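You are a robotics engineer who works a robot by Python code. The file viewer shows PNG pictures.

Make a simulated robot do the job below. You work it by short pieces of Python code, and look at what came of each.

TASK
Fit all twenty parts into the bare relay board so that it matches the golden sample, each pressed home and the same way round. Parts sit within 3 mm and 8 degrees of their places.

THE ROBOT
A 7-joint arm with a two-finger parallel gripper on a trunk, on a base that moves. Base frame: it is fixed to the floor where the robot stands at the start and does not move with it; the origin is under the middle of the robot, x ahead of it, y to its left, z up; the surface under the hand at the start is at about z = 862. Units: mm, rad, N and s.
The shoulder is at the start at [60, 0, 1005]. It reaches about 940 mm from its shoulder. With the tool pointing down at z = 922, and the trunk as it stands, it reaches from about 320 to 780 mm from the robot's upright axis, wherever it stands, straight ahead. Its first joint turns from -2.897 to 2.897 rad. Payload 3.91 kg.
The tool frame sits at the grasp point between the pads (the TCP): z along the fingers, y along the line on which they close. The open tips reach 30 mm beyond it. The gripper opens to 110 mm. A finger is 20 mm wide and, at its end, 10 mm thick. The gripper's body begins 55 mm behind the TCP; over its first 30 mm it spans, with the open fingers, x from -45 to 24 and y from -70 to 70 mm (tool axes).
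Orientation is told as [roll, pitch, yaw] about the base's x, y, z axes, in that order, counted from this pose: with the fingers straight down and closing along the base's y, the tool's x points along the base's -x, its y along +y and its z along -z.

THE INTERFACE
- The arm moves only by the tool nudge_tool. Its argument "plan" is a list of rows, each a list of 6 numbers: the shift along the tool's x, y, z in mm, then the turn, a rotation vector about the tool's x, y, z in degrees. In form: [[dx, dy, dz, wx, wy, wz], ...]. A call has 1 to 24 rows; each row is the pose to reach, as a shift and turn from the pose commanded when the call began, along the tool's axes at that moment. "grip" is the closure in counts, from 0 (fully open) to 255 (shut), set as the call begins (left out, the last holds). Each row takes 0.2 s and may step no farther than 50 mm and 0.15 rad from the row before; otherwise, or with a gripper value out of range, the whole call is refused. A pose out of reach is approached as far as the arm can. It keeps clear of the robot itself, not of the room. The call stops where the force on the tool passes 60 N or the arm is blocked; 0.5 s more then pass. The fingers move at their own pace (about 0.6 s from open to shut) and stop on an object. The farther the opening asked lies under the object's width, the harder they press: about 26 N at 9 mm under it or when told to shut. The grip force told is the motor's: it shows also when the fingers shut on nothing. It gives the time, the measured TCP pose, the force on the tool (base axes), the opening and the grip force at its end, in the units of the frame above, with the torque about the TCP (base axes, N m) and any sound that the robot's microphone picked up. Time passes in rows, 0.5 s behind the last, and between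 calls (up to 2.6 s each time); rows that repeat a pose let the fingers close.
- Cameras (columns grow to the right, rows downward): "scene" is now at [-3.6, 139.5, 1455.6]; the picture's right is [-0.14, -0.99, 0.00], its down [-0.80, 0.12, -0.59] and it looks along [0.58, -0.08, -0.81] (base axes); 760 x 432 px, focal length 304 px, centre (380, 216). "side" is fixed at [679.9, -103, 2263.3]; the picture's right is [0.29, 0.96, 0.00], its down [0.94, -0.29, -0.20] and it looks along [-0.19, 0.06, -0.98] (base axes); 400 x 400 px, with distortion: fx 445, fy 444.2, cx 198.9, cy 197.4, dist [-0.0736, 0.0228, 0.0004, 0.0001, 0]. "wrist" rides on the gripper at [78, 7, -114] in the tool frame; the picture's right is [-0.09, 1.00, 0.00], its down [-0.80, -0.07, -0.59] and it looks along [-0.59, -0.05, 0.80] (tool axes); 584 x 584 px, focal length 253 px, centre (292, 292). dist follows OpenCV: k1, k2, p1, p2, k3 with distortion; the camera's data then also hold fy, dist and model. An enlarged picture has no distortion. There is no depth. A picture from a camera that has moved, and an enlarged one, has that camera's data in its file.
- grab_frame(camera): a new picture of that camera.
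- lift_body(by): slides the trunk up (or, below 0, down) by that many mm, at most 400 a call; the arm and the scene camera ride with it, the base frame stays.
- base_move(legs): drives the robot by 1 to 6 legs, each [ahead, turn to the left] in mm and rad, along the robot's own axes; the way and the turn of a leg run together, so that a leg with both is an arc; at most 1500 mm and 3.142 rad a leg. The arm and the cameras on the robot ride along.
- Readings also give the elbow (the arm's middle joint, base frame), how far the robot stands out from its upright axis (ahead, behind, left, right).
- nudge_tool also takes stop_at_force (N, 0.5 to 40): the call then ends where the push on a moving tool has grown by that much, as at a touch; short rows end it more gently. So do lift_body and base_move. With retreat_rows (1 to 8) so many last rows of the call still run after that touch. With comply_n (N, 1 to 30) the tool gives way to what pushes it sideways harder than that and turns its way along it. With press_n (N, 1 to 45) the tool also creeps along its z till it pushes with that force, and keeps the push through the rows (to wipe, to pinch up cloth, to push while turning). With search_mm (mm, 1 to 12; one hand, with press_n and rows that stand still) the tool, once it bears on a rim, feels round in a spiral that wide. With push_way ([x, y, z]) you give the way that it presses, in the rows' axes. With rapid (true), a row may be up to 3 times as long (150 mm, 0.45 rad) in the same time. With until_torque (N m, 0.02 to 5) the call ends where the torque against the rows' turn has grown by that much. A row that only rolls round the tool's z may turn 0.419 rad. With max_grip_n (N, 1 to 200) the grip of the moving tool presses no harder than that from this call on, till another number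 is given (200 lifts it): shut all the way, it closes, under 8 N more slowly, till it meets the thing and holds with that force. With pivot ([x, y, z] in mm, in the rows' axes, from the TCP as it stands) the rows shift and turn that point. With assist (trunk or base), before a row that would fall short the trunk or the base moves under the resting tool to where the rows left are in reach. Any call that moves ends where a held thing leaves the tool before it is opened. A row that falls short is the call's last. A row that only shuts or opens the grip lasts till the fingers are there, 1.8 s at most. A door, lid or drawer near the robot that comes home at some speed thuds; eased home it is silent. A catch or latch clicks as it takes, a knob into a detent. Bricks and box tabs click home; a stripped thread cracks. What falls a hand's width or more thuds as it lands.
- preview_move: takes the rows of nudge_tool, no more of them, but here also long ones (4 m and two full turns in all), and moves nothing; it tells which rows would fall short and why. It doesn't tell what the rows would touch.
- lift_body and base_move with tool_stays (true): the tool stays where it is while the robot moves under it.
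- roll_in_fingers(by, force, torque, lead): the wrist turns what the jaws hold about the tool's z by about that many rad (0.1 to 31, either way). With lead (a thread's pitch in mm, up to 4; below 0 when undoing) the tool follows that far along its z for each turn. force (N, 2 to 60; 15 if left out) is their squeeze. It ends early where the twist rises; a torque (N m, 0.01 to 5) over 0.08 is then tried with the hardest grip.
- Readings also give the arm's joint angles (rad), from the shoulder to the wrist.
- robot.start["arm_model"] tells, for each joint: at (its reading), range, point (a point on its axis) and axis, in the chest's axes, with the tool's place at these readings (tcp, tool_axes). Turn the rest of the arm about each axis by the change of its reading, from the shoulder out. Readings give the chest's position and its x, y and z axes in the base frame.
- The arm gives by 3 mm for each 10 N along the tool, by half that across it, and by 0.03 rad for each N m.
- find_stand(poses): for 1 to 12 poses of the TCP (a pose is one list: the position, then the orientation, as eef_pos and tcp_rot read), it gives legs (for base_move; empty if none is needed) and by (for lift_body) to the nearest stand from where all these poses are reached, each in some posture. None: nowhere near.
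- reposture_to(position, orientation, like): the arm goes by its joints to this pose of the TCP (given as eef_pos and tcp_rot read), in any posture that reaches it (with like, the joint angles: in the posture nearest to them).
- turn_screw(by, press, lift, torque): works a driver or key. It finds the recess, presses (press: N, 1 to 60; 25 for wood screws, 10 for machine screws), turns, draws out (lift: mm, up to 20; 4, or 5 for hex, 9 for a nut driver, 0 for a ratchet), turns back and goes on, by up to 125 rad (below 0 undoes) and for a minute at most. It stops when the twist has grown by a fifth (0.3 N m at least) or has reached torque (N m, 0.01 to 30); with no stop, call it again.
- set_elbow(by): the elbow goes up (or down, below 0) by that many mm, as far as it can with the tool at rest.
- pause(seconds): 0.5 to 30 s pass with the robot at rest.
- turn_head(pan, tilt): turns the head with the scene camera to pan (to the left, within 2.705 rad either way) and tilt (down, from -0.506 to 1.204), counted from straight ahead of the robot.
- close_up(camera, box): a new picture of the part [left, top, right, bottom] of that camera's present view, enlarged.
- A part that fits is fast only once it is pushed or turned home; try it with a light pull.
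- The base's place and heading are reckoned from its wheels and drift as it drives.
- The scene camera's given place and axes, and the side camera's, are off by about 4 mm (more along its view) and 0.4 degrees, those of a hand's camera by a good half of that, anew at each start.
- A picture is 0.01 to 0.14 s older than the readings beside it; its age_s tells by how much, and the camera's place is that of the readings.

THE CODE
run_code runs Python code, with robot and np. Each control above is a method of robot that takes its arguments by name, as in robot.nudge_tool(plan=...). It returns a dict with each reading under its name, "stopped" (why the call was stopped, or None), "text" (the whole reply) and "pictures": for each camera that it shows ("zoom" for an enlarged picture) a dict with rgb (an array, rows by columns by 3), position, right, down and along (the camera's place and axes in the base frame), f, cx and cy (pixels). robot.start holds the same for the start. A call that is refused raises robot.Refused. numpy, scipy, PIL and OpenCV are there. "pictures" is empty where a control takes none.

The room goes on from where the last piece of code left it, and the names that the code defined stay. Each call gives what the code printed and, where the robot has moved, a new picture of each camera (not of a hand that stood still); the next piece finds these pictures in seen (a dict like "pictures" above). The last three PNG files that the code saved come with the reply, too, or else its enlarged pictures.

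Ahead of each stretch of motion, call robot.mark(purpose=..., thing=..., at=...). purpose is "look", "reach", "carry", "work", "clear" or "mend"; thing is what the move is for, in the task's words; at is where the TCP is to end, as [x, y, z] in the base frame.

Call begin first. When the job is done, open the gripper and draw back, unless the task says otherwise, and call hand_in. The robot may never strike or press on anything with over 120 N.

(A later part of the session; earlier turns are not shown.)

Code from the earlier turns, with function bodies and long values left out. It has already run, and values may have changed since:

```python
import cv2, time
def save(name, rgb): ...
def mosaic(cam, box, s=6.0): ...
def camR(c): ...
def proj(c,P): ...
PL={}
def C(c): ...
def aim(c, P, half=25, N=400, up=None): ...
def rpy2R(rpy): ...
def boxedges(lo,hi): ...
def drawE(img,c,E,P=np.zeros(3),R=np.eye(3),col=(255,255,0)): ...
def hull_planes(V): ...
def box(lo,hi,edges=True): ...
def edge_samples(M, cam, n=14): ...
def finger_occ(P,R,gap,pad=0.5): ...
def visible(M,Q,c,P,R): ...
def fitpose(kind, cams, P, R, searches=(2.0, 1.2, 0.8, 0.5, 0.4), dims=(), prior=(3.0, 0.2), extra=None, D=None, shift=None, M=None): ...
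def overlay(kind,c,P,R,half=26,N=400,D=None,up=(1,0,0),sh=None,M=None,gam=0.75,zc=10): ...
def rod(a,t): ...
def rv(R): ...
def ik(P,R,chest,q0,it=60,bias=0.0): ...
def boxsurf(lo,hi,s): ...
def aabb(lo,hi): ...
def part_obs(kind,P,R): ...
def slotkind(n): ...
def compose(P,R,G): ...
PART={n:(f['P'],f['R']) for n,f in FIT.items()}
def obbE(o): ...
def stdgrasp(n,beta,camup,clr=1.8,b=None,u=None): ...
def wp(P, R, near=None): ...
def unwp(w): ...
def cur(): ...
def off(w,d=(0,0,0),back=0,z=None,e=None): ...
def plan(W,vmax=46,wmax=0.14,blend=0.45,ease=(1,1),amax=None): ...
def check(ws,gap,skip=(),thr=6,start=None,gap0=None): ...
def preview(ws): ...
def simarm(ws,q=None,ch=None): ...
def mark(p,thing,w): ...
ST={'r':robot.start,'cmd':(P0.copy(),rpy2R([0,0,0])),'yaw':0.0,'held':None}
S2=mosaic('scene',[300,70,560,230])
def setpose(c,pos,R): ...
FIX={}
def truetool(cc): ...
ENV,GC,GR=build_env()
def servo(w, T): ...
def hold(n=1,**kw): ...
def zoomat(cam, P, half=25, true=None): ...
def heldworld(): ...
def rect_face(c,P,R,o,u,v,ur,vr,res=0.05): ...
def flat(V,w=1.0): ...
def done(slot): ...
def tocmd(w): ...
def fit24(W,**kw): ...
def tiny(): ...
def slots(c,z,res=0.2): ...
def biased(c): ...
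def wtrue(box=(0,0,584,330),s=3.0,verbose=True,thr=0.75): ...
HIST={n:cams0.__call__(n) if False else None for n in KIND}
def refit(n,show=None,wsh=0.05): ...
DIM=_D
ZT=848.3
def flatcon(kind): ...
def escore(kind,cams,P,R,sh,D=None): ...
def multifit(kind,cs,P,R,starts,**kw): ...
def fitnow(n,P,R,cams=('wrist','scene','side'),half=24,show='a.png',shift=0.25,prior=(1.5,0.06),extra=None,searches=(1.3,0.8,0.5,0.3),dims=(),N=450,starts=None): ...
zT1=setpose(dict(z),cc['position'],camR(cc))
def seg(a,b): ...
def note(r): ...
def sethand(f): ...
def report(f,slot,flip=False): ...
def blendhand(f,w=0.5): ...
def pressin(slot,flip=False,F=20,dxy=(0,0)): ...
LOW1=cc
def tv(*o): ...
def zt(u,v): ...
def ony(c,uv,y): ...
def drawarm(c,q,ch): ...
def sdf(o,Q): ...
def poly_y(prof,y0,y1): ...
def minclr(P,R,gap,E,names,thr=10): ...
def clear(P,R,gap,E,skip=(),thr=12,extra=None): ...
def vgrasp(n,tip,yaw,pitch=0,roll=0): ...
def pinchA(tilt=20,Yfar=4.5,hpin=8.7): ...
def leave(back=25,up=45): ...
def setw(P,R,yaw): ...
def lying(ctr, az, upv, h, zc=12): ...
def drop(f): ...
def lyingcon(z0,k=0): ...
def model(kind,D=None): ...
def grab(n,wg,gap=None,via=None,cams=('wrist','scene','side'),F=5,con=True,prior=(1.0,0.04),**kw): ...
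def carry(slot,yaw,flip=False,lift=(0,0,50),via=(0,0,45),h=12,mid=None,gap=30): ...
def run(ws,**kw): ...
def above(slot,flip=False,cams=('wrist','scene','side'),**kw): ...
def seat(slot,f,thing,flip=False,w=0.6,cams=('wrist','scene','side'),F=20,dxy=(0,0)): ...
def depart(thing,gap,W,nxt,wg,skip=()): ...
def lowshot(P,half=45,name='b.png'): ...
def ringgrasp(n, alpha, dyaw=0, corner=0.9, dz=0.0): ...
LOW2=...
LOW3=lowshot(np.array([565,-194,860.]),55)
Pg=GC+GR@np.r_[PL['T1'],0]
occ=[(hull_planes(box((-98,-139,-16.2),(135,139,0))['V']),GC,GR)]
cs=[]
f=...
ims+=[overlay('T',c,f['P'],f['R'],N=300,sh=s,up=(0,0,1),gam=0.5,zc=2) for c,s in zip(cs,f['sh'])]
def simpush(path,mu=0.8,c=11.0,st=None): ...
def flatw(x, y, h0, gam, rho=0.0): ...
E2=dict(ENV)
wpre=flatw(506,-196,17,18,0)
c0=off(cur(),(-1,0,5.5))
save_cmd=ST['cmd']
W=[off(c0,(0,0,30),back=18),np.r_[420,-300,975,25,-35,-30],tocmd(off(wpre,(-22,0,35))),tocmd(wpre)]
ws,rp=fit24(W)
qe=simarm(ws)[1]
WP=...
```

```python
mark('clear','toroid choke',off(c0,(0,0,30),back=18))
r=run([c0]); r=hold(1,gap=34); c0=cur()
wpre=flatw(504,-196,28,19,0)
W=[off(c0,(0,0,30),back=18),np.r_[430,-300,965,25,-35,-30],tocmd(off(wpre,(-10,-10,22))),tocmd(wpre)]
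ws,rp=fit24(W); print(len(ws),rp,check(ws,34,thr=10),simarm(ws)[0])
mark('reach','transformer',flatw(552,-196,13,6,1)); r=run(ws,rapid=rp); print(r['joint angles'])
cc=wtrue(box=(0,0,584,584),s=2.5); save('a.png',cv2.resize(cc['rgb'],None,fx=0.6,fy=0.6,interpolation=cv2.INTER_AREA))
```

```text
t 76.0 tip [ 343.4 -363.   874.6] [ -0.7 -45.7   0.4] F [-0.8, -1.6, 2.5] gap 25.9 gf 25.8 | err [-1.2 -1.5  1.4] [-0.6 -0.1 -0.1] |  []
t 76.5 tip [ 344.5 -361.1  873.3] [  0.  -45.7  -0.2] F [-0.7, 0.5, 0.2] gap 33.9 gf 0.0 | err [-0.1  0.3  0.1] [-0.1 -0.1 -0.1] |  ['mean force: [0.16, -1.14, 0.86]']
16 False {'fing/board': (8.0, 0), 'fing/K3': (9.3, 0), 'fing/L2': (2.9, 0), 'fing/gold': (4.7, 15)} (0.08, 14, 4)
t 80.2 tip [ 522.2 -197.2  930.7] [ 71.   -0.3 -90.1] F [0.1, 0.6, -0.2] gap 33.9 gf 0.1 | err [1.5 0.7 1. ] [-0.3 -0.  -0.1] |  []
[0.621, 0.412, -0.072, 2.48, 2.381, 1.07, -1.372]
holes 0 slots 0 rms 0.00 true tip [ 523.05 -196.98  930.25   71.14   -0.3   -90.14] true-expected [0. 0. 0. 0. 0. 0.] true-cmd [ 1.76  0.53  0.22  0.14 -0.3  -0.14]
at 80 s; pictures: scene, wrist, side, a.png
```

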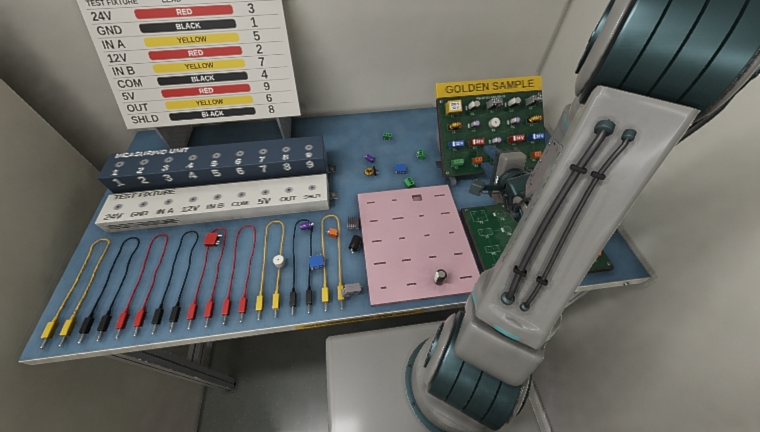

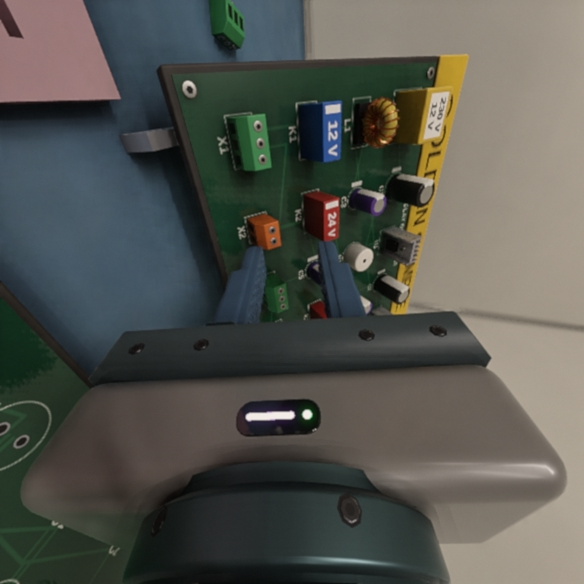

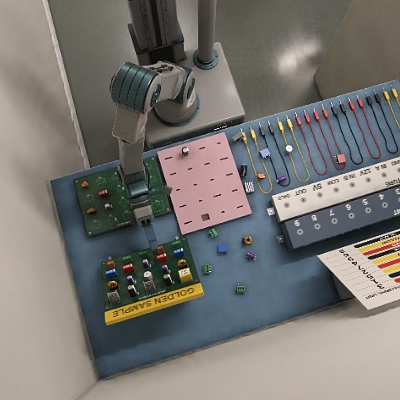

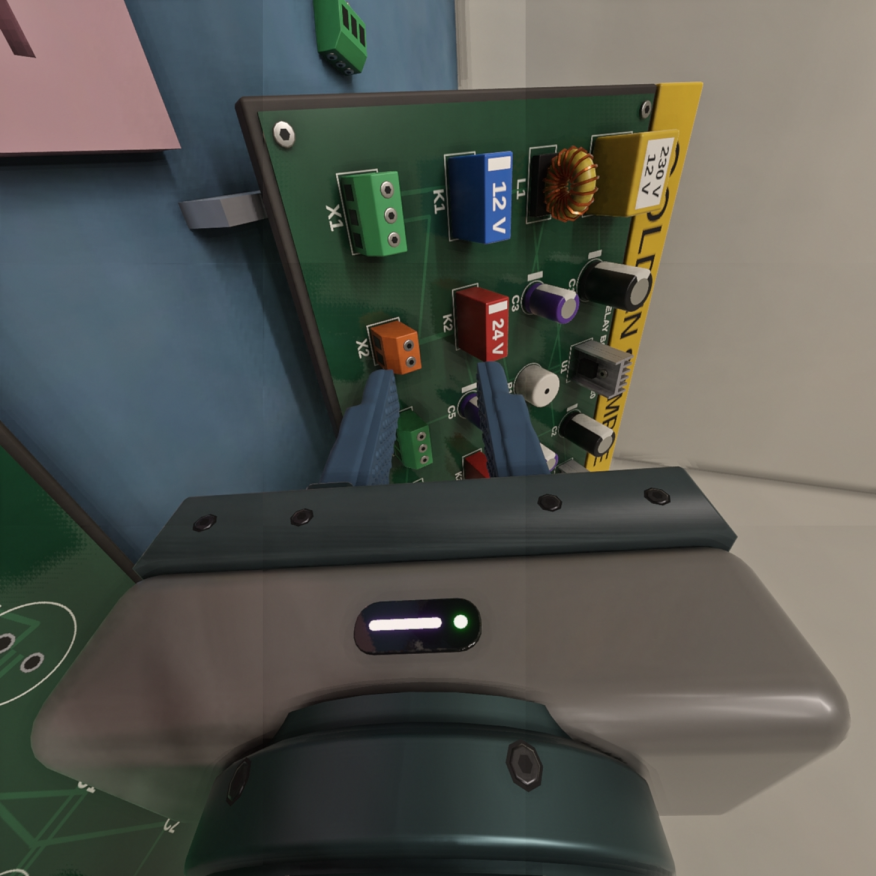

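```python
import copy
def shiftM(M,d):
    out=[]
    for m in M:
        m=dict(m)
        if m['t'] in('pin','tor'): continue
        if m['t']=='poly': m['V']=m['V']+[d[0],d[1],0]
        else: m['x']+=d[0]; m['y']+=d[1]
        out.append(m)
    return out
def goldM(slots=('X1','X2','X3','K1','K2','C3','B1','T1','C1')):
    M=[m for s in slots for m in shiftM(model(slotkind(s)),PL[s])]
    for sx in(-89,89):
        for sy in(129,-129): M.append(dict(t='ring',x=sx,y=sy,r=3.2,z=0.6))
    return M
GM=goldM()
# the sample's pose from the fixed cameras and the low board-anchored views
cs=[aim(setpose(S2,FIX['S0']['position'],camR(FIX['S0'])),GC+[0,60,0],130,900),aim(FIX['D0'],GC+[0,60,0],130,800)]
for c in(FIX['W1'],LOW1):
    v=aim(c,GC+GR@[-60,80,0],70,700); v['occ']=finger_occ(*truetool(c),28.8 if c is FIX['W1'] else 14); cs.append(v)
f=fitpose('T',cs,GC,GR,M=GM,searches=(1.2,0.8,0.5),prior=(1.0,0.004),shift=[.2,.2,.1,.1]); print(f['P']-GC,np.degrees(rv(f['R']@GR.T)),f['med'],f['n'],f['sh'].ravel())
GC2,GR2=f['P'],f['R']
def goldloc(box=(60,0,420,330),s=4.0,show=True):
    m=mosaic('wrist',list(box),s); m['name']='wrist'; c=biased(C(m)); c['occ']=finger_occ(*truetool(c),ST['r']['finger_gap'])
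    f=fitpose('T',[c],GC2,GR2,M=GM,searches=(2.5,1.5,0.9,0.5,0.3),prior=(2.0,0.004)); dR=GR2@f['R'].T
    cc=setpose(c,GC2+dR@(c['position']-f['P']),dR@camR(c)); T=truetool(cc); ST['T']=T; ST['wc']=cc
    print('gold fit',f['med'],f['n'],'true tip',wp(*T,near=ST['yaw']),'true-expected',wp(*T,near=ST['yaw'])-wp(*truetool(c),near=ST['yaw']),'true-cmd',wp(*T,near=ST['yaw'])-cur())
    if show:
        cc['occ']=finger_occ(*T,ST['r']['finger_gap']); im=np.clip(255*(cc['rgb']/255.)**0.7,0,255).astype(np.uint8); Q,_,_=edge_samples(GM,(cc['position']-GC2)@GR2); v=visible(GM,Q,cc,GC2,GR2)
        for u in proj(cc,GC2+Q[v]@GR2.T): cv2.circle(im,tuple(np.round(u).astype(int)),1,(255,255,0),-1)
        drawE(im,cc,obbE(ENV['gold'][0]),col=(0,255,255)); save('a.png',cv2.resize(im,None,fx=0.7,fy=0.7,interpolation=cv2.INTER_AREA))
goldloc()
```

```text
[ 0.57 -0.03  0.31] [0.06 0.27 0.07] [0.27, 0.21, 0.34, 0.16] [1710, 1516, 362, 456] [-0.2   0.56  0.32  0.43 -0.   -0.18 -0.18  0.2 ]
gold fit [0.17] [1627] true tip [ 523.28 -196.21  928.99   70.77   -0.33  -90.34] true-expected [ 0.24  0.77 -1.27 -0.36 -0.03 -0.2 ] true-cmd [ 2.    1.31 -1.05 -0.23 -0.33 -0.34]
at 80 s; pictures: a.png
```

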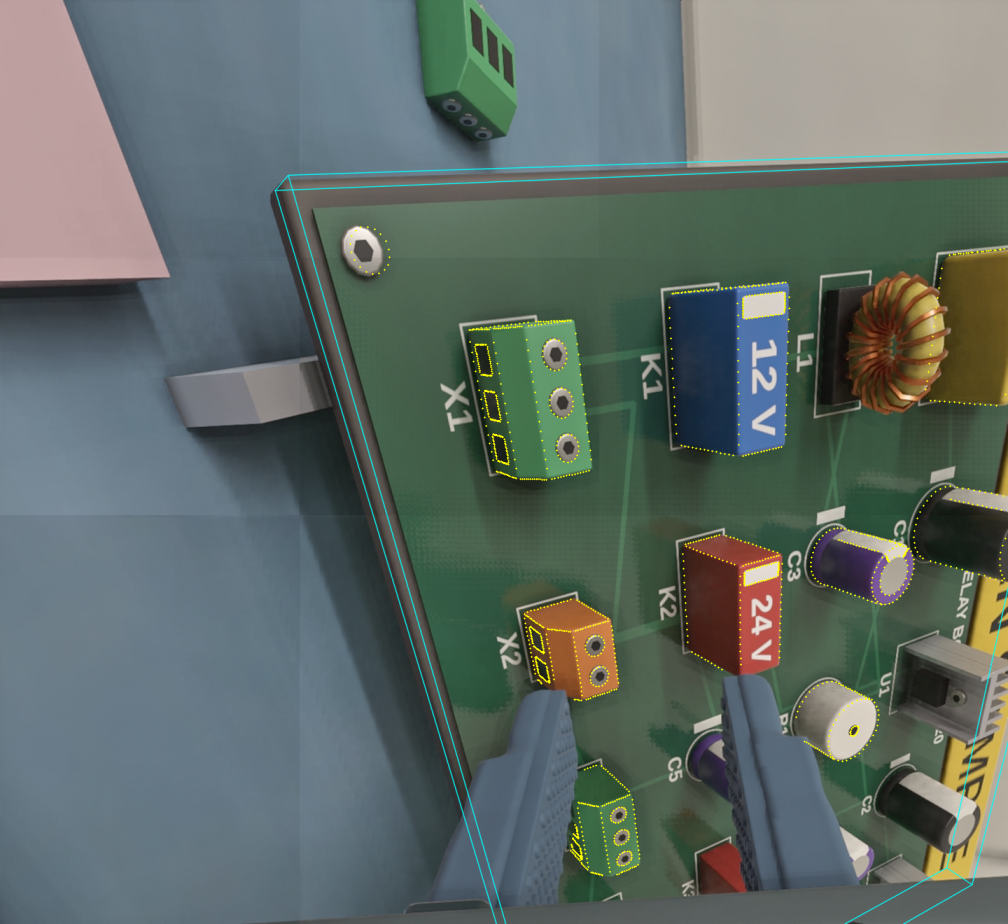

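```python
def goldM(slots=('X1','X2','X3','K1','K2','C3','B1','T1','C1')):
    M=[m for s in slots for m in shiftM(model(slotkind(s)),PL[s])]
    for sx in(-90.5,87.5):
        for sy in(129,-129): M.append(dict(t='ring',x=sx,y=sy,r=3.2,z=0.6))
    return M
GM=goldM(); Rg=rod((0,1,0),np.radians(-40))
f=fitpose('T',cs,GC+GR[:,0]*1.5,Rg,M=GM,searches=(1.0,0.7,0.4),prior=(1.0,0.002),shift=[.2,.2,.1,.1]); print(f['P']-GC,np.degrees(rv(f['R']@Rg.T)),f['med'],f['n'],f['sh'].ravel())
GC2,GR2=f['P'],f['R']
ENV['gold']=[ENV['gold'][0]]+[o for n in PL for o in part_obs(slotkind(n),GC2+GR2@np.r_[PL[n],0],GR2)[:-1]]
goldloc(show=False); tiny()
z=zoomat('wrist',np.array([503,-126,857.]),25,ST['wc']); print('foot check',proj(z,[[502.8,-130.4,867.2],[502.8,-130.4,ZT],[502.8,-122,ZT]]))
v=aim(z,[508,-126,862],25,500,up=(0,0,1)); im=np.clip(255*(v['rgb']/255.)**0.6,0,255).astype(np.uint8); drawE(im,v,boxedges((502.8,-130.4,ZT),(520,-122,867.2))); drawE(im,v,obbE(ENV['gold'][0]),col=(0,255,255)); save('a.png',im)
```

```text
[1.3  0.23 0.68] [0.1  0.01 0.08] [0.18, 0.22, 0.17, 0.15] [2064, 1524, 398, 458] [ 0.29 -0.09 -0.09 -0.08  0.05 -0.03  0.   -0.05]
gold fit [0.17] [1633] true tip [ 524.08 -195.93  929.15   70.98   -0.27  -90.35] true-expected [ 1.03  1.06 -1.1  -0.16  0.03 -0.21] true-cmd [ 2.79  1.59 -0.88 -0.02 -0.27 -0.35]
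foot check [[418.02 387.89]
 [254.93 396.15]
 [208.22 286.28]]
at 80 s; pictures: a.png
```

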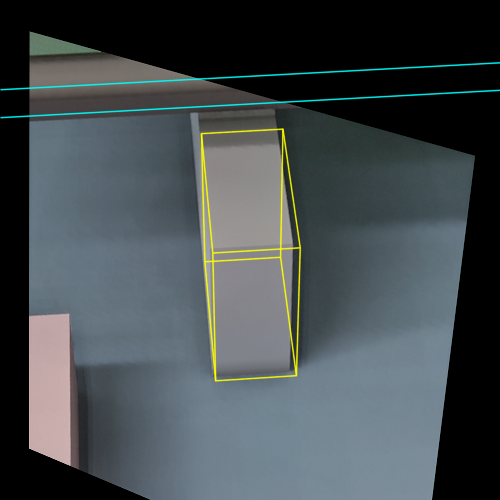

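```python
E2=dict(ENV); E2['table']=[aabb((205,-472,ZT-30),(853,790,ZT))]
T=ST['T']; W=[servo(flatw(*p),T) for p in[(510,-196,16,17.5,0),(520,-196,13.2,16,0),(534,-196,12.1,15,0),(544,-196,12.3,9.5,0.6),(550,-196,13.0,6.5,1.2)]]
ws=plan(W,vmax=6,wmax=0.035,blend=0.3); dd=wp(*T,near=-90)-cur(); print(len(ws))
out={}
for i,w in enumerate(ws):
    for k,d in clear(*unwp(w+dd),110,E2,thr=8).items():
        if k not in out or d<out[k][0]: out[k]=(d,i)
print(out,simarm(ws)[0])
r=hold(1,grip=0); r=run(ws,stop_at_force=8)
goldloc(box=(40,0,420,330)); T=ST['T']; print('lower pad tip',T[0]+T[1]@[0,-55,30]-[0,0,ZT],clear(*T,110,E2,thr=8))
```

```text
13
{'fing/gold': (3.5, 11), 'fing/table': (2.1, 12), 'fing/board': (6.5, 7), 'fing/T': (3.5, 12)} (0.09, 1, 4)
t 81.2 tip [ 522.4 -197.4  930.4] [ 71.   -0.3 -90.1] F [-0.2, -0.1, 0.2] gap 109.9 gf 0.1 | err [1.1 0.2 0.3] [-0.3 -0.  -0.1] |  ['mean force: [0.26, -0.5, 0.36]']
t 84.2 tip [ 552.9 -197.8  916.1] [ 83.2   1.4 -89.8] F [0.4, 0.8, -0.7] gap 109.9 gf 0.0 | err [-0.5  0.9 -0.5] [-0.1  0.3 -0. ] |  []
gold fit [0.16] [1406] true tip [ 555.13 -198.27  914.82   83.22    1.48  -89.81] true-expected [ 0.89 -0.77 -1.56 -0.12  0.11 -0.06] true-cmd [ 1.9   0.09 -1.8  -0.29  0.02 -0.03]
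lower pad tip [ 548.63 -196.88   11.92] {'fing/table': 1.1, 'fing/gold': 4.5, 'fing/T': 4.9}
at 84 s; pictures: scene, wrist, side, a.png
```

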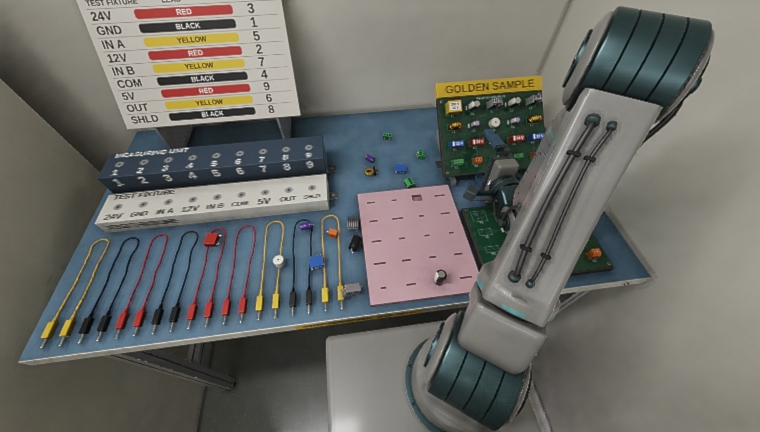

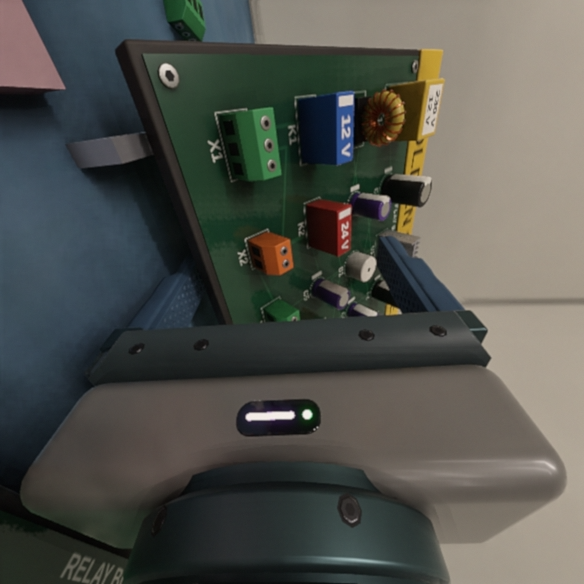

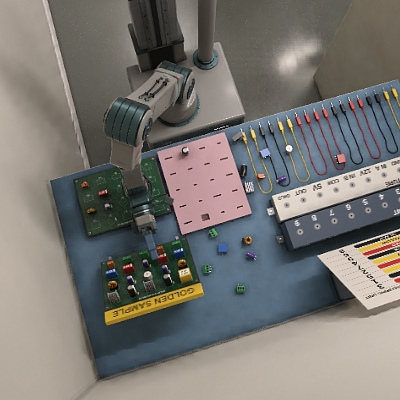

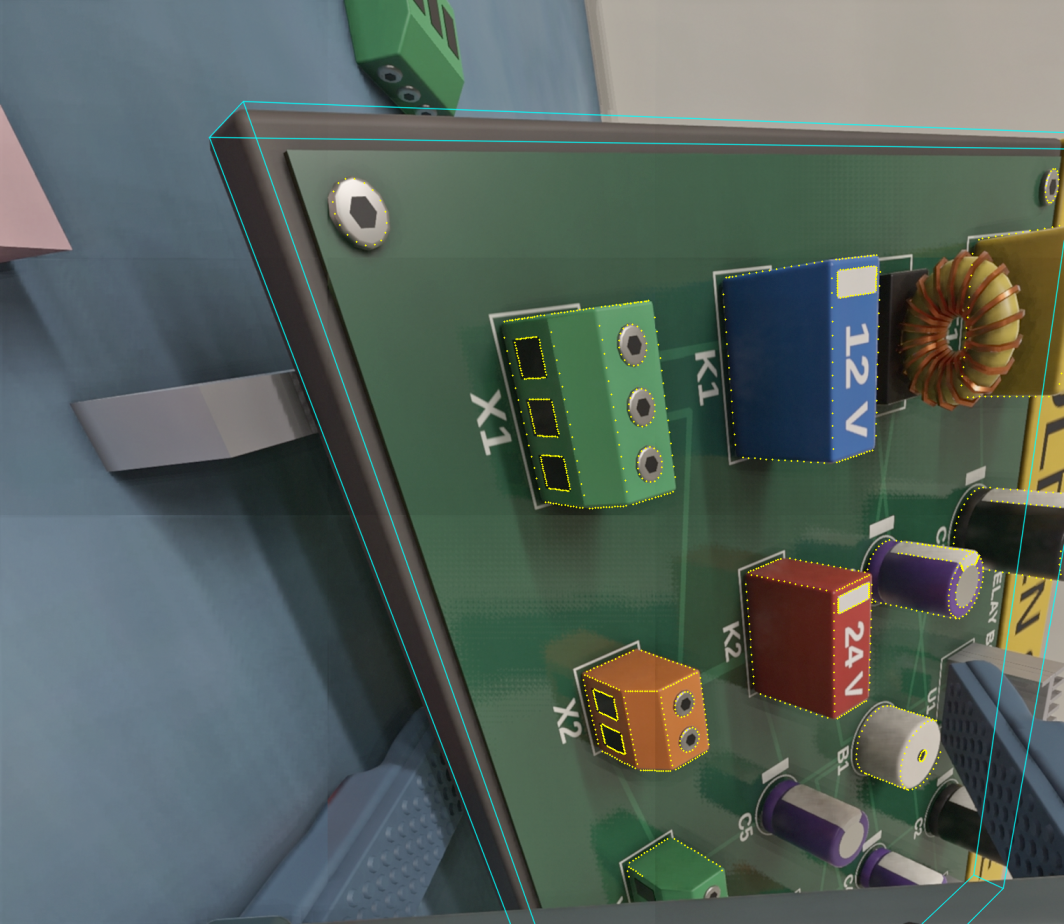

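```python
T=ST['T']; PP_=[(556,-194.8,13.6,4.6,2.4),(572,-195,14.6,3,4.0),(582,-196.5,14.8,2.5,4.2),(594,-197,14.9,2.3,4.2)]
W=[servo(flatw(*p),T) for p in PP_]; ws=plan(W,vmax=5,wmax=0.03,blend=0.3); dd=wp(*T,near=-90)-cur(); out={}
for i,w in enumerate(ws):
    for k,d in clear(*unwp(w+dd),110,E2,thr=8,skip=('T',)).items():
        if k not in out or d<out[k][0]: out[k]=(d,i)
print(len(ws),out); wback=cur()
mark('work','transformer',flatw(*PP_[-1])); r=run(ws,stop_at_force=8)
goldloc(box=(40,0,440,330)); T=ST['T']; print('lower pad tip',T[0]+T[1]@[0,-55,30]-[0,0,ZT],clear(*T,110,E2,thr=8,skip=('T',))); WPUSH=W
```

```text
12 {'fing/table': (1.2, 0), 'fing/gold': (1.3, 9), 'body/board': (6.4, 2), 'body/gold': (3.3, 11)}
t 86.9 tip [ 594.3 -201.3  920.9] [ 87.7   3.8 -90. ] F [-1.0, 0.4, 0.5] gap 109.8 gf 0.1 | err [-0.  -0.3  1.2] [-0.3  0.3  0.1] |  []
gold fit [0.16] [1292] true tip [ 595.84 -200.28  917.8    87.78    3.84  -90.15] true-expected [ 1.18  1.06 -0.33  0.03  0.08  0.01] true-cmd [ 1.55  0.95 -2.5  -0.21 -0.34 -0.03]
lower pad tip [ 593.72 -196.6    14.67] {'body/gold': 3.6, 'fing/table': 1.0, 'fing/gold': 1.7}
at 87 s; pictures: scene, wrist, side, a.png
```

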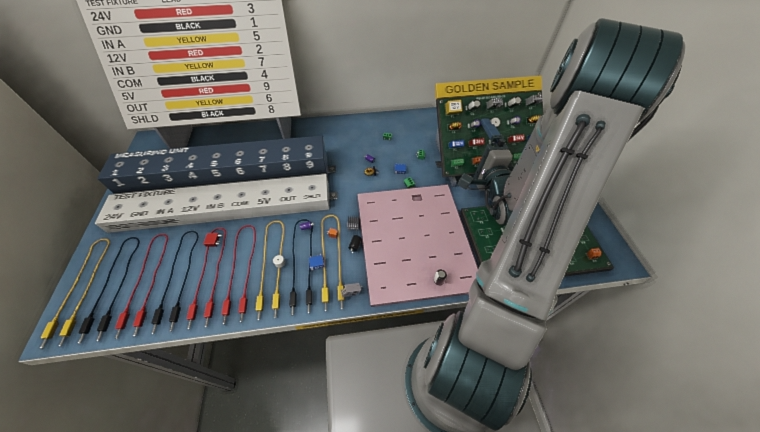

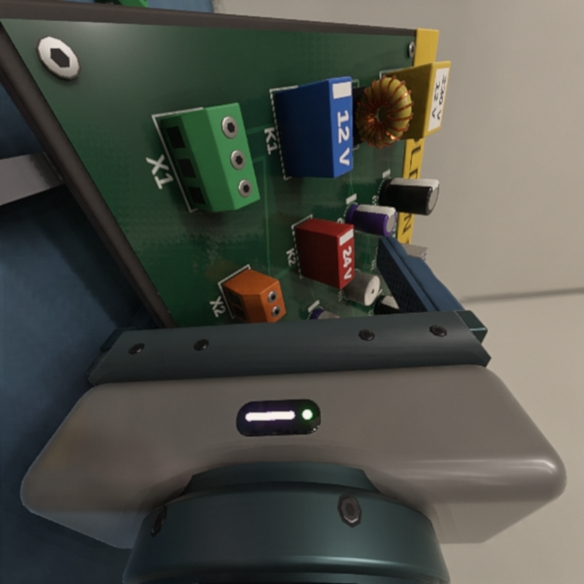

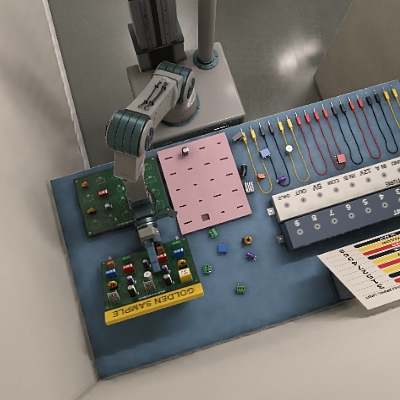

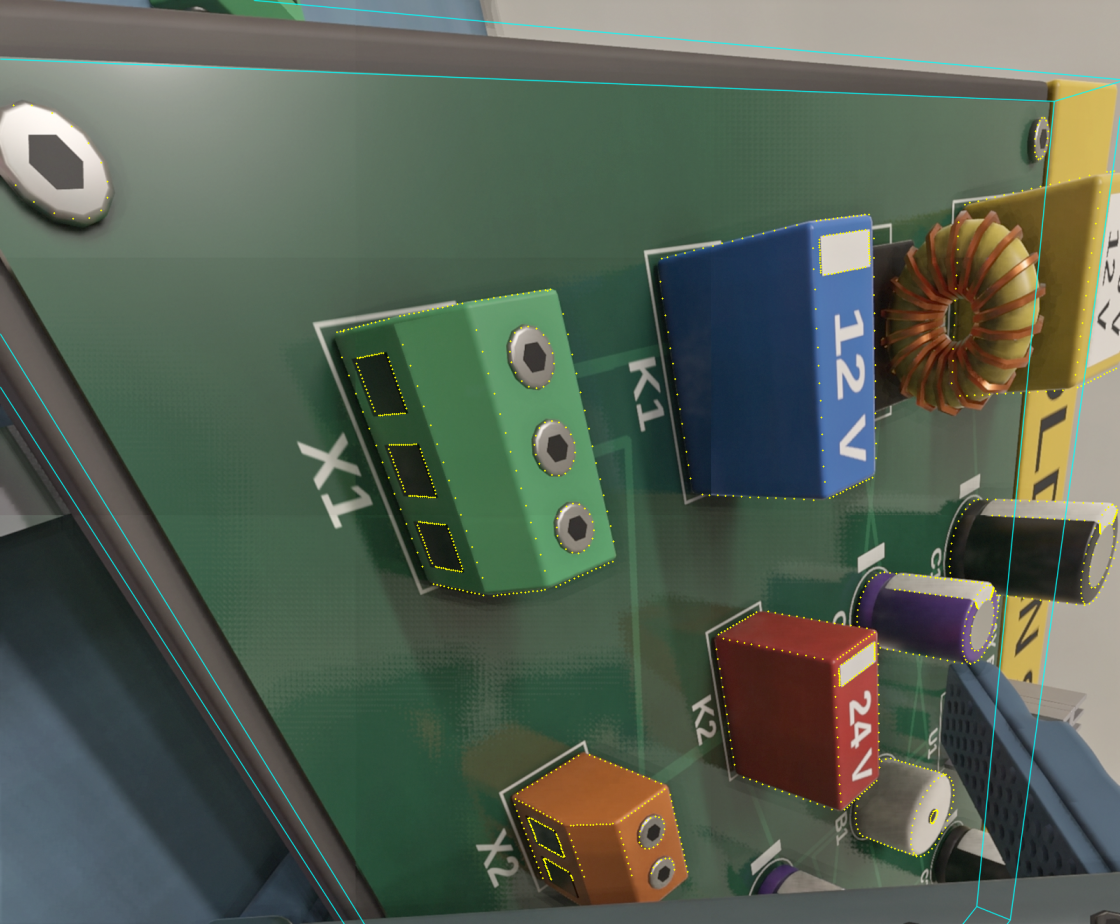

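```python
PART['T']=(np.array([608.0,-203,ZT+7]),np.eye(3)); ENV['T']=part_obs('T',*PART['T']); E2['T']=ENV['T']
T=ST['T']; PB=[(582,-196.5,14.8,2.5,4.2),(572,-196,14.6,3,3.6),(556,-196,13.7,4.8,2),(544,-196,12.7,9.5,0.6),(534,-196,12.6,15,0),(520,-196,13.6,16.5,0),(506,-196,18,19,0)]
W=[servo(flatw(*p),T) for p in PB]; ws=plan(W,vmax=6,wmax=0.04,blend=0.3); dd=wp(*T,near=-90)-cur(); out={}
for i,w in enumerate(ws):
    for k,d in clear(*unwp(w+dd),110,E2,thr=8,skip=('T',)).items():
        if k not in out or d<out[k][0]: out[k]=(d,i)
print(len(ws),out)
mark('clear','transformer',flatw(*PB[-1])); r=run(ws,stop_at_force=10)
P,R=PART['UA']; az=np.degrees(np.arctan2(R[1,2],R[0,2])); wg=vgrasp('UA',(0,0,16),az-90); wg[2]=ZT+10.8; print(wg,clear(*unwp(wg),40,ENV,thr=12))
pre=off(wg,(0,0,28)); c0=cur()
W=[off(c0,(-35,0,40)),tocmd(off(pre,(10,-40,50),e=[10,0,az-90])),tocmd(pre)]
ws,rp=fit24(W); print(len(ws),check(ws[:6],110,thr=10),check(ws,40,thr=10),simarm(ws)); tiny()
```

```text
17 {'body/gold': (5.4, 0), 'fing/table': (1.0, 0), 'fing/gold': (1.6, 1), 'body/board': (7.4, 6), 'fing/board': (6.6, 9)}
t 90.9 tip [ 521.4 -197.5  920.2] [ 71.3   0.2 -90.2] F [-0.4, -0.1, -0.2] gap 109.9 gf 0.1 | err [-1.  -0.4 -0.7] [-0.1 -0.1 -0.3] |  []
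[417.92 144.66 859.1    0.     0.   -96.04] {'fing/table': 10.1, 'fing/foam': 5.5, 'fing/kB': 9.6, 'fing/UA': 2.1}
13 {} {'fing/gold': (9.9, 0)} ((-0.25, 3, 4), array([-2.51, -0.54, -1.9 ,  2.19,  2.46, -0.88, -0.43]))
at 91 s; pictures: scene, wrist, side
```

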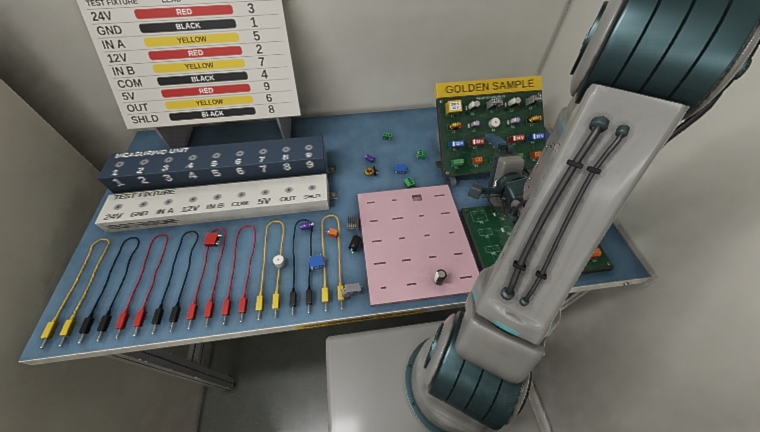

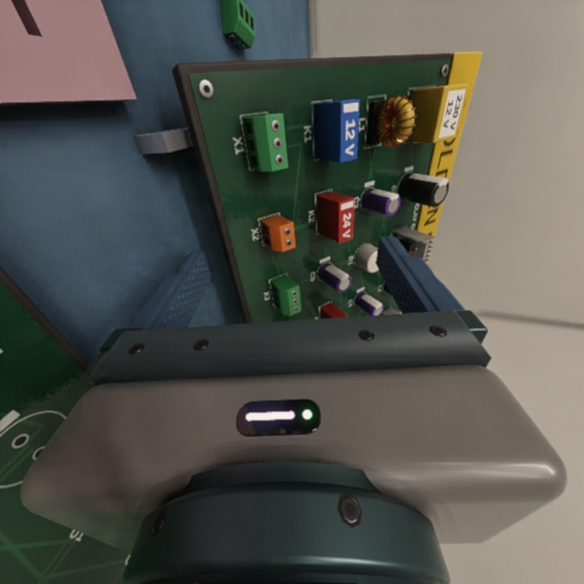

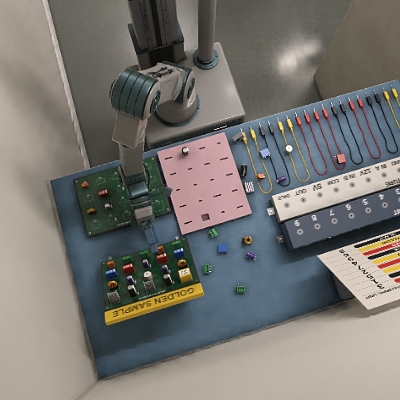

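```python
def simpath(ws):
    q=np.array(ST['r']['joint angles']); ch=np.array(ST['r']['chest position']); Q=[]
    for w in ws:
        q,e=ik(*unwp(w),ch,q,it=3,bias=0.03); q,e=ik(*unwp(w),ch,q,it=10); Q.append(np.r_[q,e])
    Q=np.array(Q); return Q
W=[np.r_[502,-197,950,52,14,-90],np.r_[465,-140,955,12,25,-92],tocmd(off(pre,(10,-45,45),e=[0,4,az-90])),tocmd(pre)]
ws,rp=fit24(W); print(len(ws),check(ws[:5],110,thr=10),check(ws,40,thr=10)); print(simpath(ws)); print(preview(ws)); tiny()
```

```text
17 {} {'fing/gold': (9.3, 0)}
[[ 0.61  0.42 -0.09  2.47  2.35  1.05 -1.32  0.  ]
 [ 0.62  0.36 -0.09  2.45  2.25  0.93 -1.18  0.  ]
 [ 0.65  0.28 -0.07  2.41  2.03  0.78 -0.9   0.  ]
 [ 0.67  0.23 -0.05  2.35  1.75  0.69 -0.57  0.  ]
 [ 0.66  0.2  -0.04  2.29  1.44  0.66 -0.23  0.  ]
 [ 0.63  0.19 -0.06  2.23  1.15  0.68  0.09  0.  ]
 [ 0.59  0.2  -0.07  2.17  0.92  0.76  0.34  0.  ]
 [ 0.54  0.21 -0.08  2.11  0.74  0.85  0.54  0.  ]
 [ 0.46  0.21 -0.08  2.09  0.6   0.91  0.73  0.  ]
 [ 0.36  0.16 -0.05  2.13  0.5   0.88  0.91  0.  ]
 [ 0.25  0.12 -0.01  2.18  0.41  0.81  1.11  0.  ]
 [ 0.14  0.1   0.04  2.21  0.29  0.78  1.35  0.  ]
 [ 0.03  0.1   0.09  2.21  0.18  0.78  1.6   0.  ]
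 [-0.07  0.14  0.14  2.19  0.07  0.78  1.83  0.  ]
 [-0.15  0.19  0.17  2.19 -0.    0.75  1.99  0.  ]
 [-0.21  0.23  0.17  2.2  -0.05  0.72  2.08  0.  ]
 [-0.23  0.24  0.17  2.2  -0.06  0.71  2.12  0.  ]]
every row is in reach
at 91 s; pictures: scene, wrist, side
```

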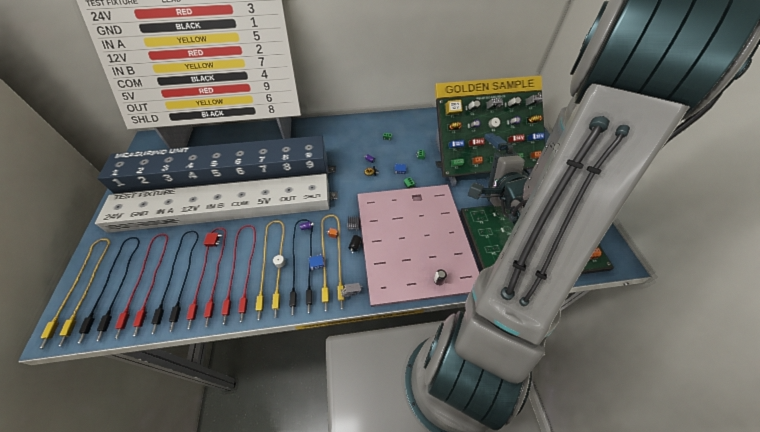

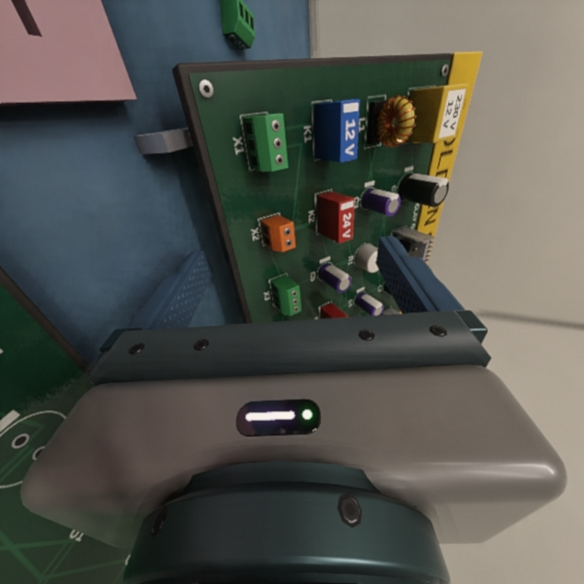

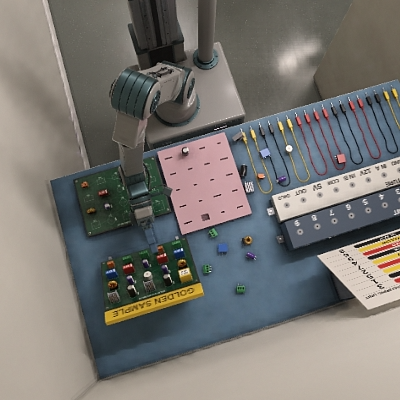

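```python
mark('reach','heat sink',wg); r=run(ws,gap=40,rapid=rp); print(r['joint angles']); wtrue()
im,f=refit('UA'); P,R=PART['UA']; cW=f['c']; cB=HIST['UA'][-1]
ims=[rect_face(cW,P,R,(8,0,0),(0,1,0),(0,0,1),(-16,16),(-8,36),res=0.08),rect_face(cB,P,R,(0,0,32),(0,1,0),(1,0,0),(-16,16),(-22,22),res=0.08),cv2.resize(im,(550,550))]
save('a.png',np.hstack([i[:550] for i in ims]))
```

```text
t 94.8 tip [415.5 144.3 886.2] [  0.1  -0.5 -96.1] F [0.4, 0.1, 0.3] gap 39.7 gf 0.0 | err [ 0.5  1.6 -1.5] [-0.5 -0.  -0.1] |  []
[-0.279, 0.248, 0.12, 2.194, -0.054, 0.707, 2.117]
holes 0 slots 3 rms 0.17 true tip [418.06 145.25 884.56   0.08  -0.42 -96.12] true-expected [ 0.66  0.07 -0.24 -0.03  0.01  0.05] true-cmd [ 2.86  1.7  -2.56  0.08 -0.42 -0.08]
UA P [402.03 146.28 856.07] dP [ 0.02 -0.06  0.2 ] dR [-0.16  0.12 -0.03] med [0.12, 0.18, 0.19, 0.1, 0.06] sh [-0.   -0.02  0.32 -0.02  0.13  0.23  0.38  0.07  0.12  0.02]
at 95 s; pictures: scene, wrist, side, a.png
```

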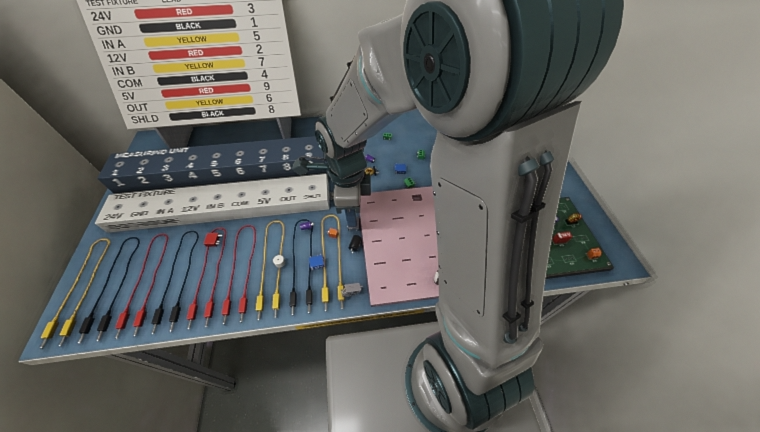

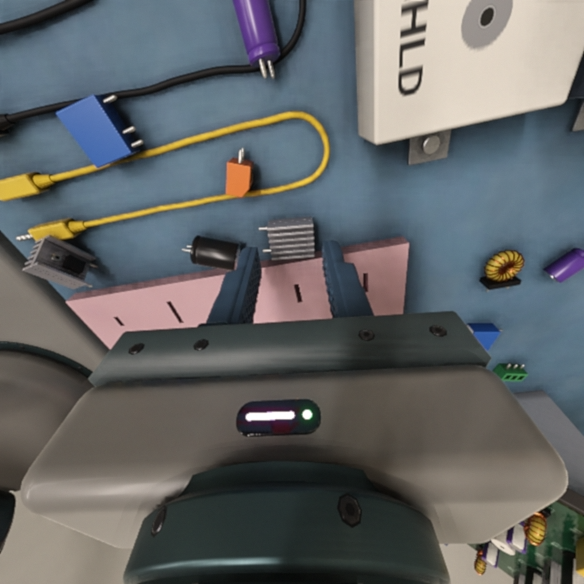

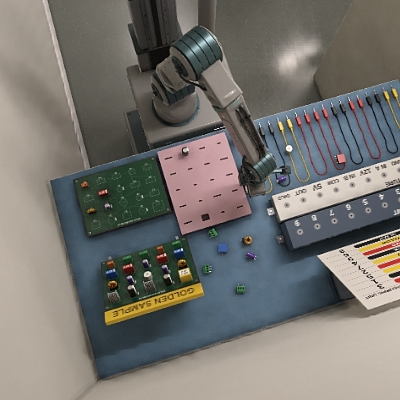

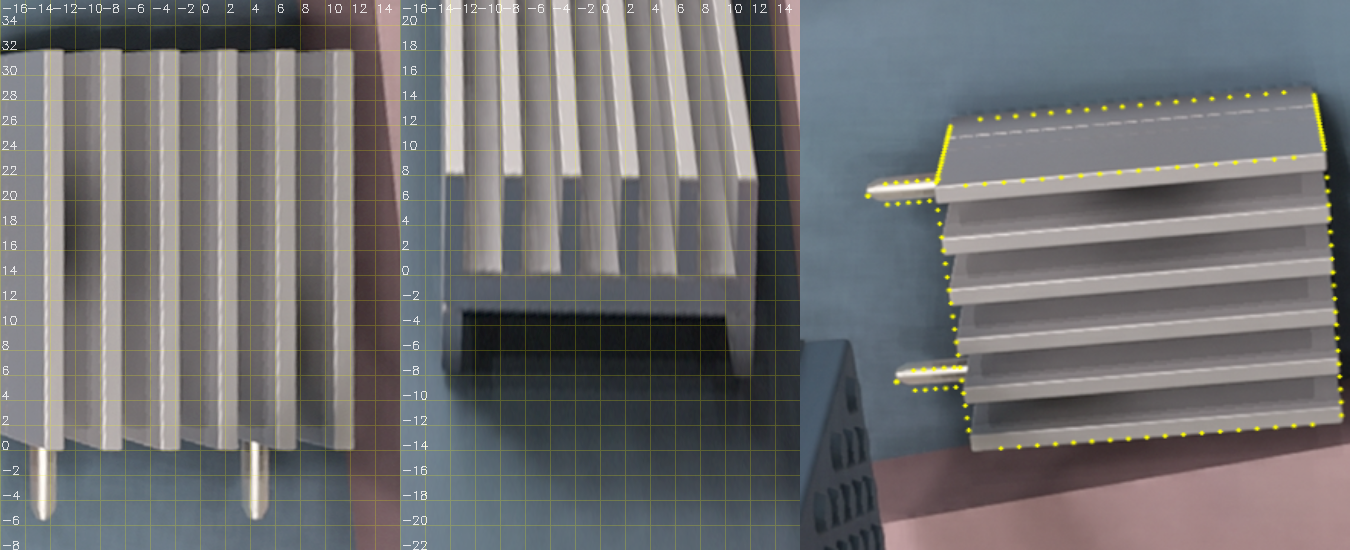

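```python
_model3=model; DIM['U'].update(w=25,d=16,h=32)
def model(kind,D=None):
    if kind!='U': return _model3(kind,D)
    D=D or DIM[kind]; h=D['h']; M=[box((-3,-12.5,0),(0,12.5,h),False)]; out=[]
    for i in range(6):
        y0=-12.5+i*4.68; M.append(box((-8 if i in(0,5) else -1,y0,0),(8,y0+1.6,h),False)); out+=[(0,y0),(8,y0),(8,y0+1.6),(0,y0+1.6)]
    out=out[1:-1]+[(-8,12.5),(-8,10.9),(-3,10.9),(-3,-10.9),(-8,-10.9),(-8,-12.5)]
    for z in(0,h):
        V=[(x,y,z) for x,y in out]; m=flat(V); m['E']=[(i,j) for i,j in m['E'] if np.linalg.norm(m['V'][i]-m['V'][j])>2.5]; M.append(m)
    for x,y in out:
        if abs(x)==8 and abs(y)>10: M.append(seg((x,y,0),(x,y,h)))
    return M+[m for m in _model3('U',D) if m['t']=='pin']
im,f=refit('UA'); HIST['UA'].append(f['c']); save('b.png',im)
wg=vgrasp('UA',(0,0,16),az-90); wg[2]=ZT+10.9
f=grab('UA',wg,cams=('wrist','scene'),con=False,starts=[(0,0,0)])
tgt=lying((432,28),115,(1,0,0),860.2+8,zc=16); ws_=setw(*tgt,0); print(ws_)
```

```text
UA P [402.07 146.36 855.88] dP [ 0.03  0.08 -0.19] dR [ 0.81 -0.22  0.08] med [0.05, 0.18, 0.09, 0.08, 0.06] sh [ 0.01 -0.02  0.33  0.09  0.09  0.17  0.08 -0.02 -0.09 -0.04]
t 96.6 tip [416.6 141.5 859.7] [ -0.1   0.2 -96.2] F [1.0, 0.0, 0.7] gap 39.7 gf 0.1 | err [ 1.5 -1.4 -2.1] [-0.2  0.  -0.2] |  []
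t 97.2 tip [416.7 141.5 859.6] [ -0.1   0.2 -96.2] F [-0.7, 0.7, 0.8] gap 30.6 gf 26.0 | err [ 1.  -0.8 -1.3] [-0.2  0.  -0.2] |  ['mean force: [-0.3, -0.16, -0.14]']
holes 0 slots 1 rms 0.02 true tip [418.15 142.93 858.79   0.16   0.18 -96.09] true-expected [-0.39  0.44 -0.43 -0.02  0.02 -0.01] true-cmd [ 2.45  0.49 -2.15  0.24 -0.24 -0.13]
UA P [402.05 145.96 855.55] dP [-0.02 -0.4  -0.33] dR [ 0.11  0.48 -0.14] med [0.03, 0.11] [112, 45] sd [0.05 0.09 0.16 0.21 0.36 0.18] sh [-0.23 -0.02] {}
in hand [  1.29 -16.34  33.19] [ 0.11  0.48 -0.14]
[433.05  28.84 871.47   0.32   0.48  25.03]
at 97 s; pictures: scene, wrist, side, b.png, a.png
```

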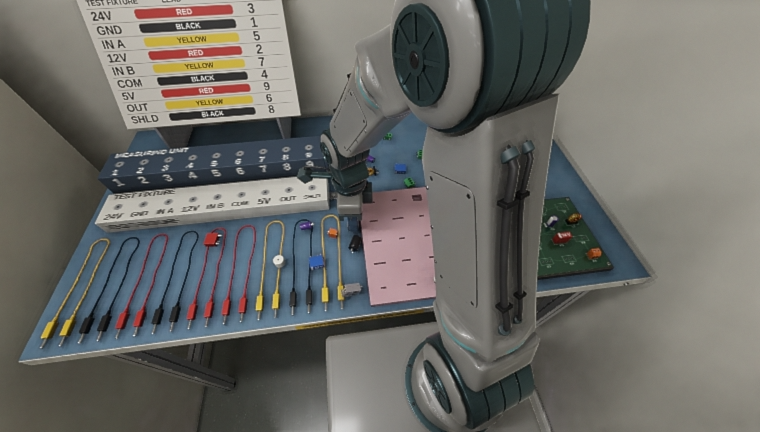

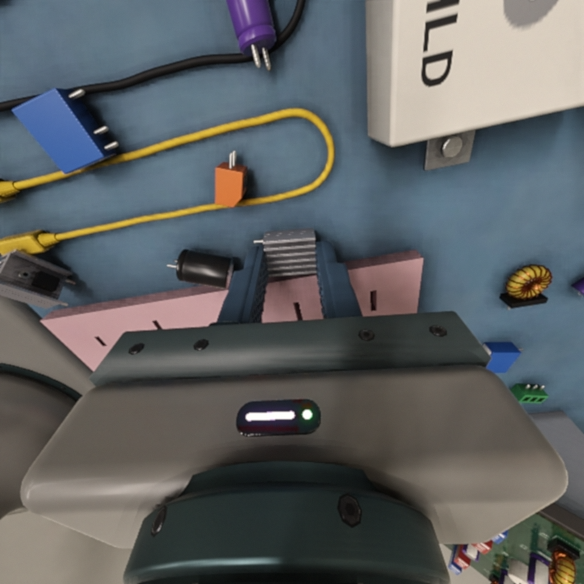

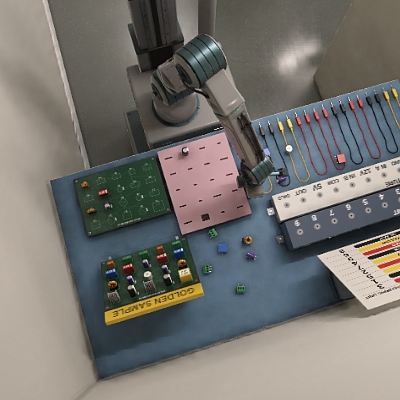

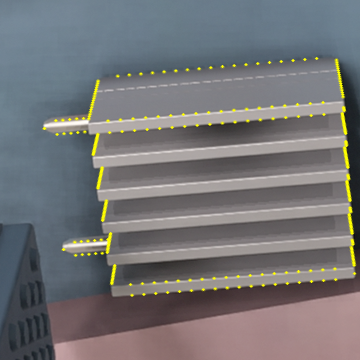

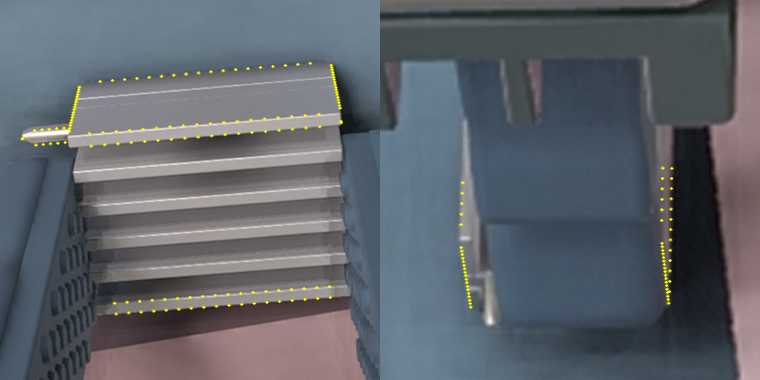

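```python
_F=np.vstack([boxsurf((-11,0,0.01),(11,10,30.4),2.0),boxsurf((-11,0,-45),(11,14.2,0),2.5),boxsurf((-13,0,-80),(13,15.5,-42),3)])
def putdown(tgt,yaw,thing,lift=(0,0,35),via=(0,0,22),mid=None,dz=0.6):
    w=setw(*tgt,yaw); c0=cur(); d=c0[:3]-wp(*ST['T'])[:3]; d=0.5*d+0.5*(tocmd(w)-w)[:3]
    ws,rp=fit24([off(c0,lift)]+(mid or [])+[off(w,d+via),off(w,d+[0,0,dz])]); print(len(ws),check(ws,ST['r']['finger_gap']),simarm(ws)[0])
    mark('carry',thing,w); r=run(ws,rapid=rp)
    if r['stopped']: return None
    wtrue(); f=fitnow(ST['held'][0],*heldworld(),half=24,N=300,prior=(2,0.1),starts=[(0,0,0)],show=None); print('rests at',f['P'],f['R'][2]); return f
f=putdown(tgt,25,'heat sink',lift=(0,2,36))
if f is not None and abs(f['P'][2]-868.2)<2:
    drop(f); PART['UA'][0][2]=868.0
    G,u,w=stdgrasp('UA',45,0,clr=2.8,b=17); wg=wp(*compose(*PART['UA'],G),near=-60); pre=off(wg,(0,0,22)); print(wg,clear(*unwp(wg),33,ENV,thr=15))
    d=cur()[:3]-wp(*ST['T'])[:3]; c0=cur()
    W=[off(c0,(0,0,26)),off(pre,d+[0,0,8]),off(pre,d)]; ws,rp=fit24(W); print(len(ws),check(ws,38),simarm(ws)[0])
tiny()
```

```text
19 {'held/foam': (2.0, 18)} (0.33, 18, 4)
t 101.5 tip [431.6  28.8 873.2] [-0.1  0.6 24.8] F [1.0, -0.4, -0.3] gap 30.6 gf 26.2 | err [-0.   0.1 -0.3] [-0.4 -0.1 -0.2] |  []
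holes 0 slots 10 rms 0.29 true tip [432.99  27.4  872.39   0.     0.55  24.95] true-expected [ 1.06  0.09 -1.08 -0.02 -0.04 -0.06] true-cmd [ 1.46 -1.61 -0.97 -0.31  0.07 -0.09]
UA P [438.73  12.04 869.05] dP [ 0.05  0.01 -0.16] dR [0.25 0.19 0.07] med [0.04, 0.1, None] [108, 123, 0] sd [0.09 0.05 0.18 0.18 0.31 0.17] sh [ 0.15 -0.13  0.    0.  ] {}
rests at [438.73  12.04 869.05] [ 1. -0. -0.]
[431.56  27.45 869.87  -0.19 -45.   -64.88] {'fing/table': 12.7, 'fing/foam': 1.5, 'fing/UA': 4.0}
16 {'fing/UA': (2.5, 0)} (0.08, 8, 4)
at 102 s; pictures: scene, wrist, side
```

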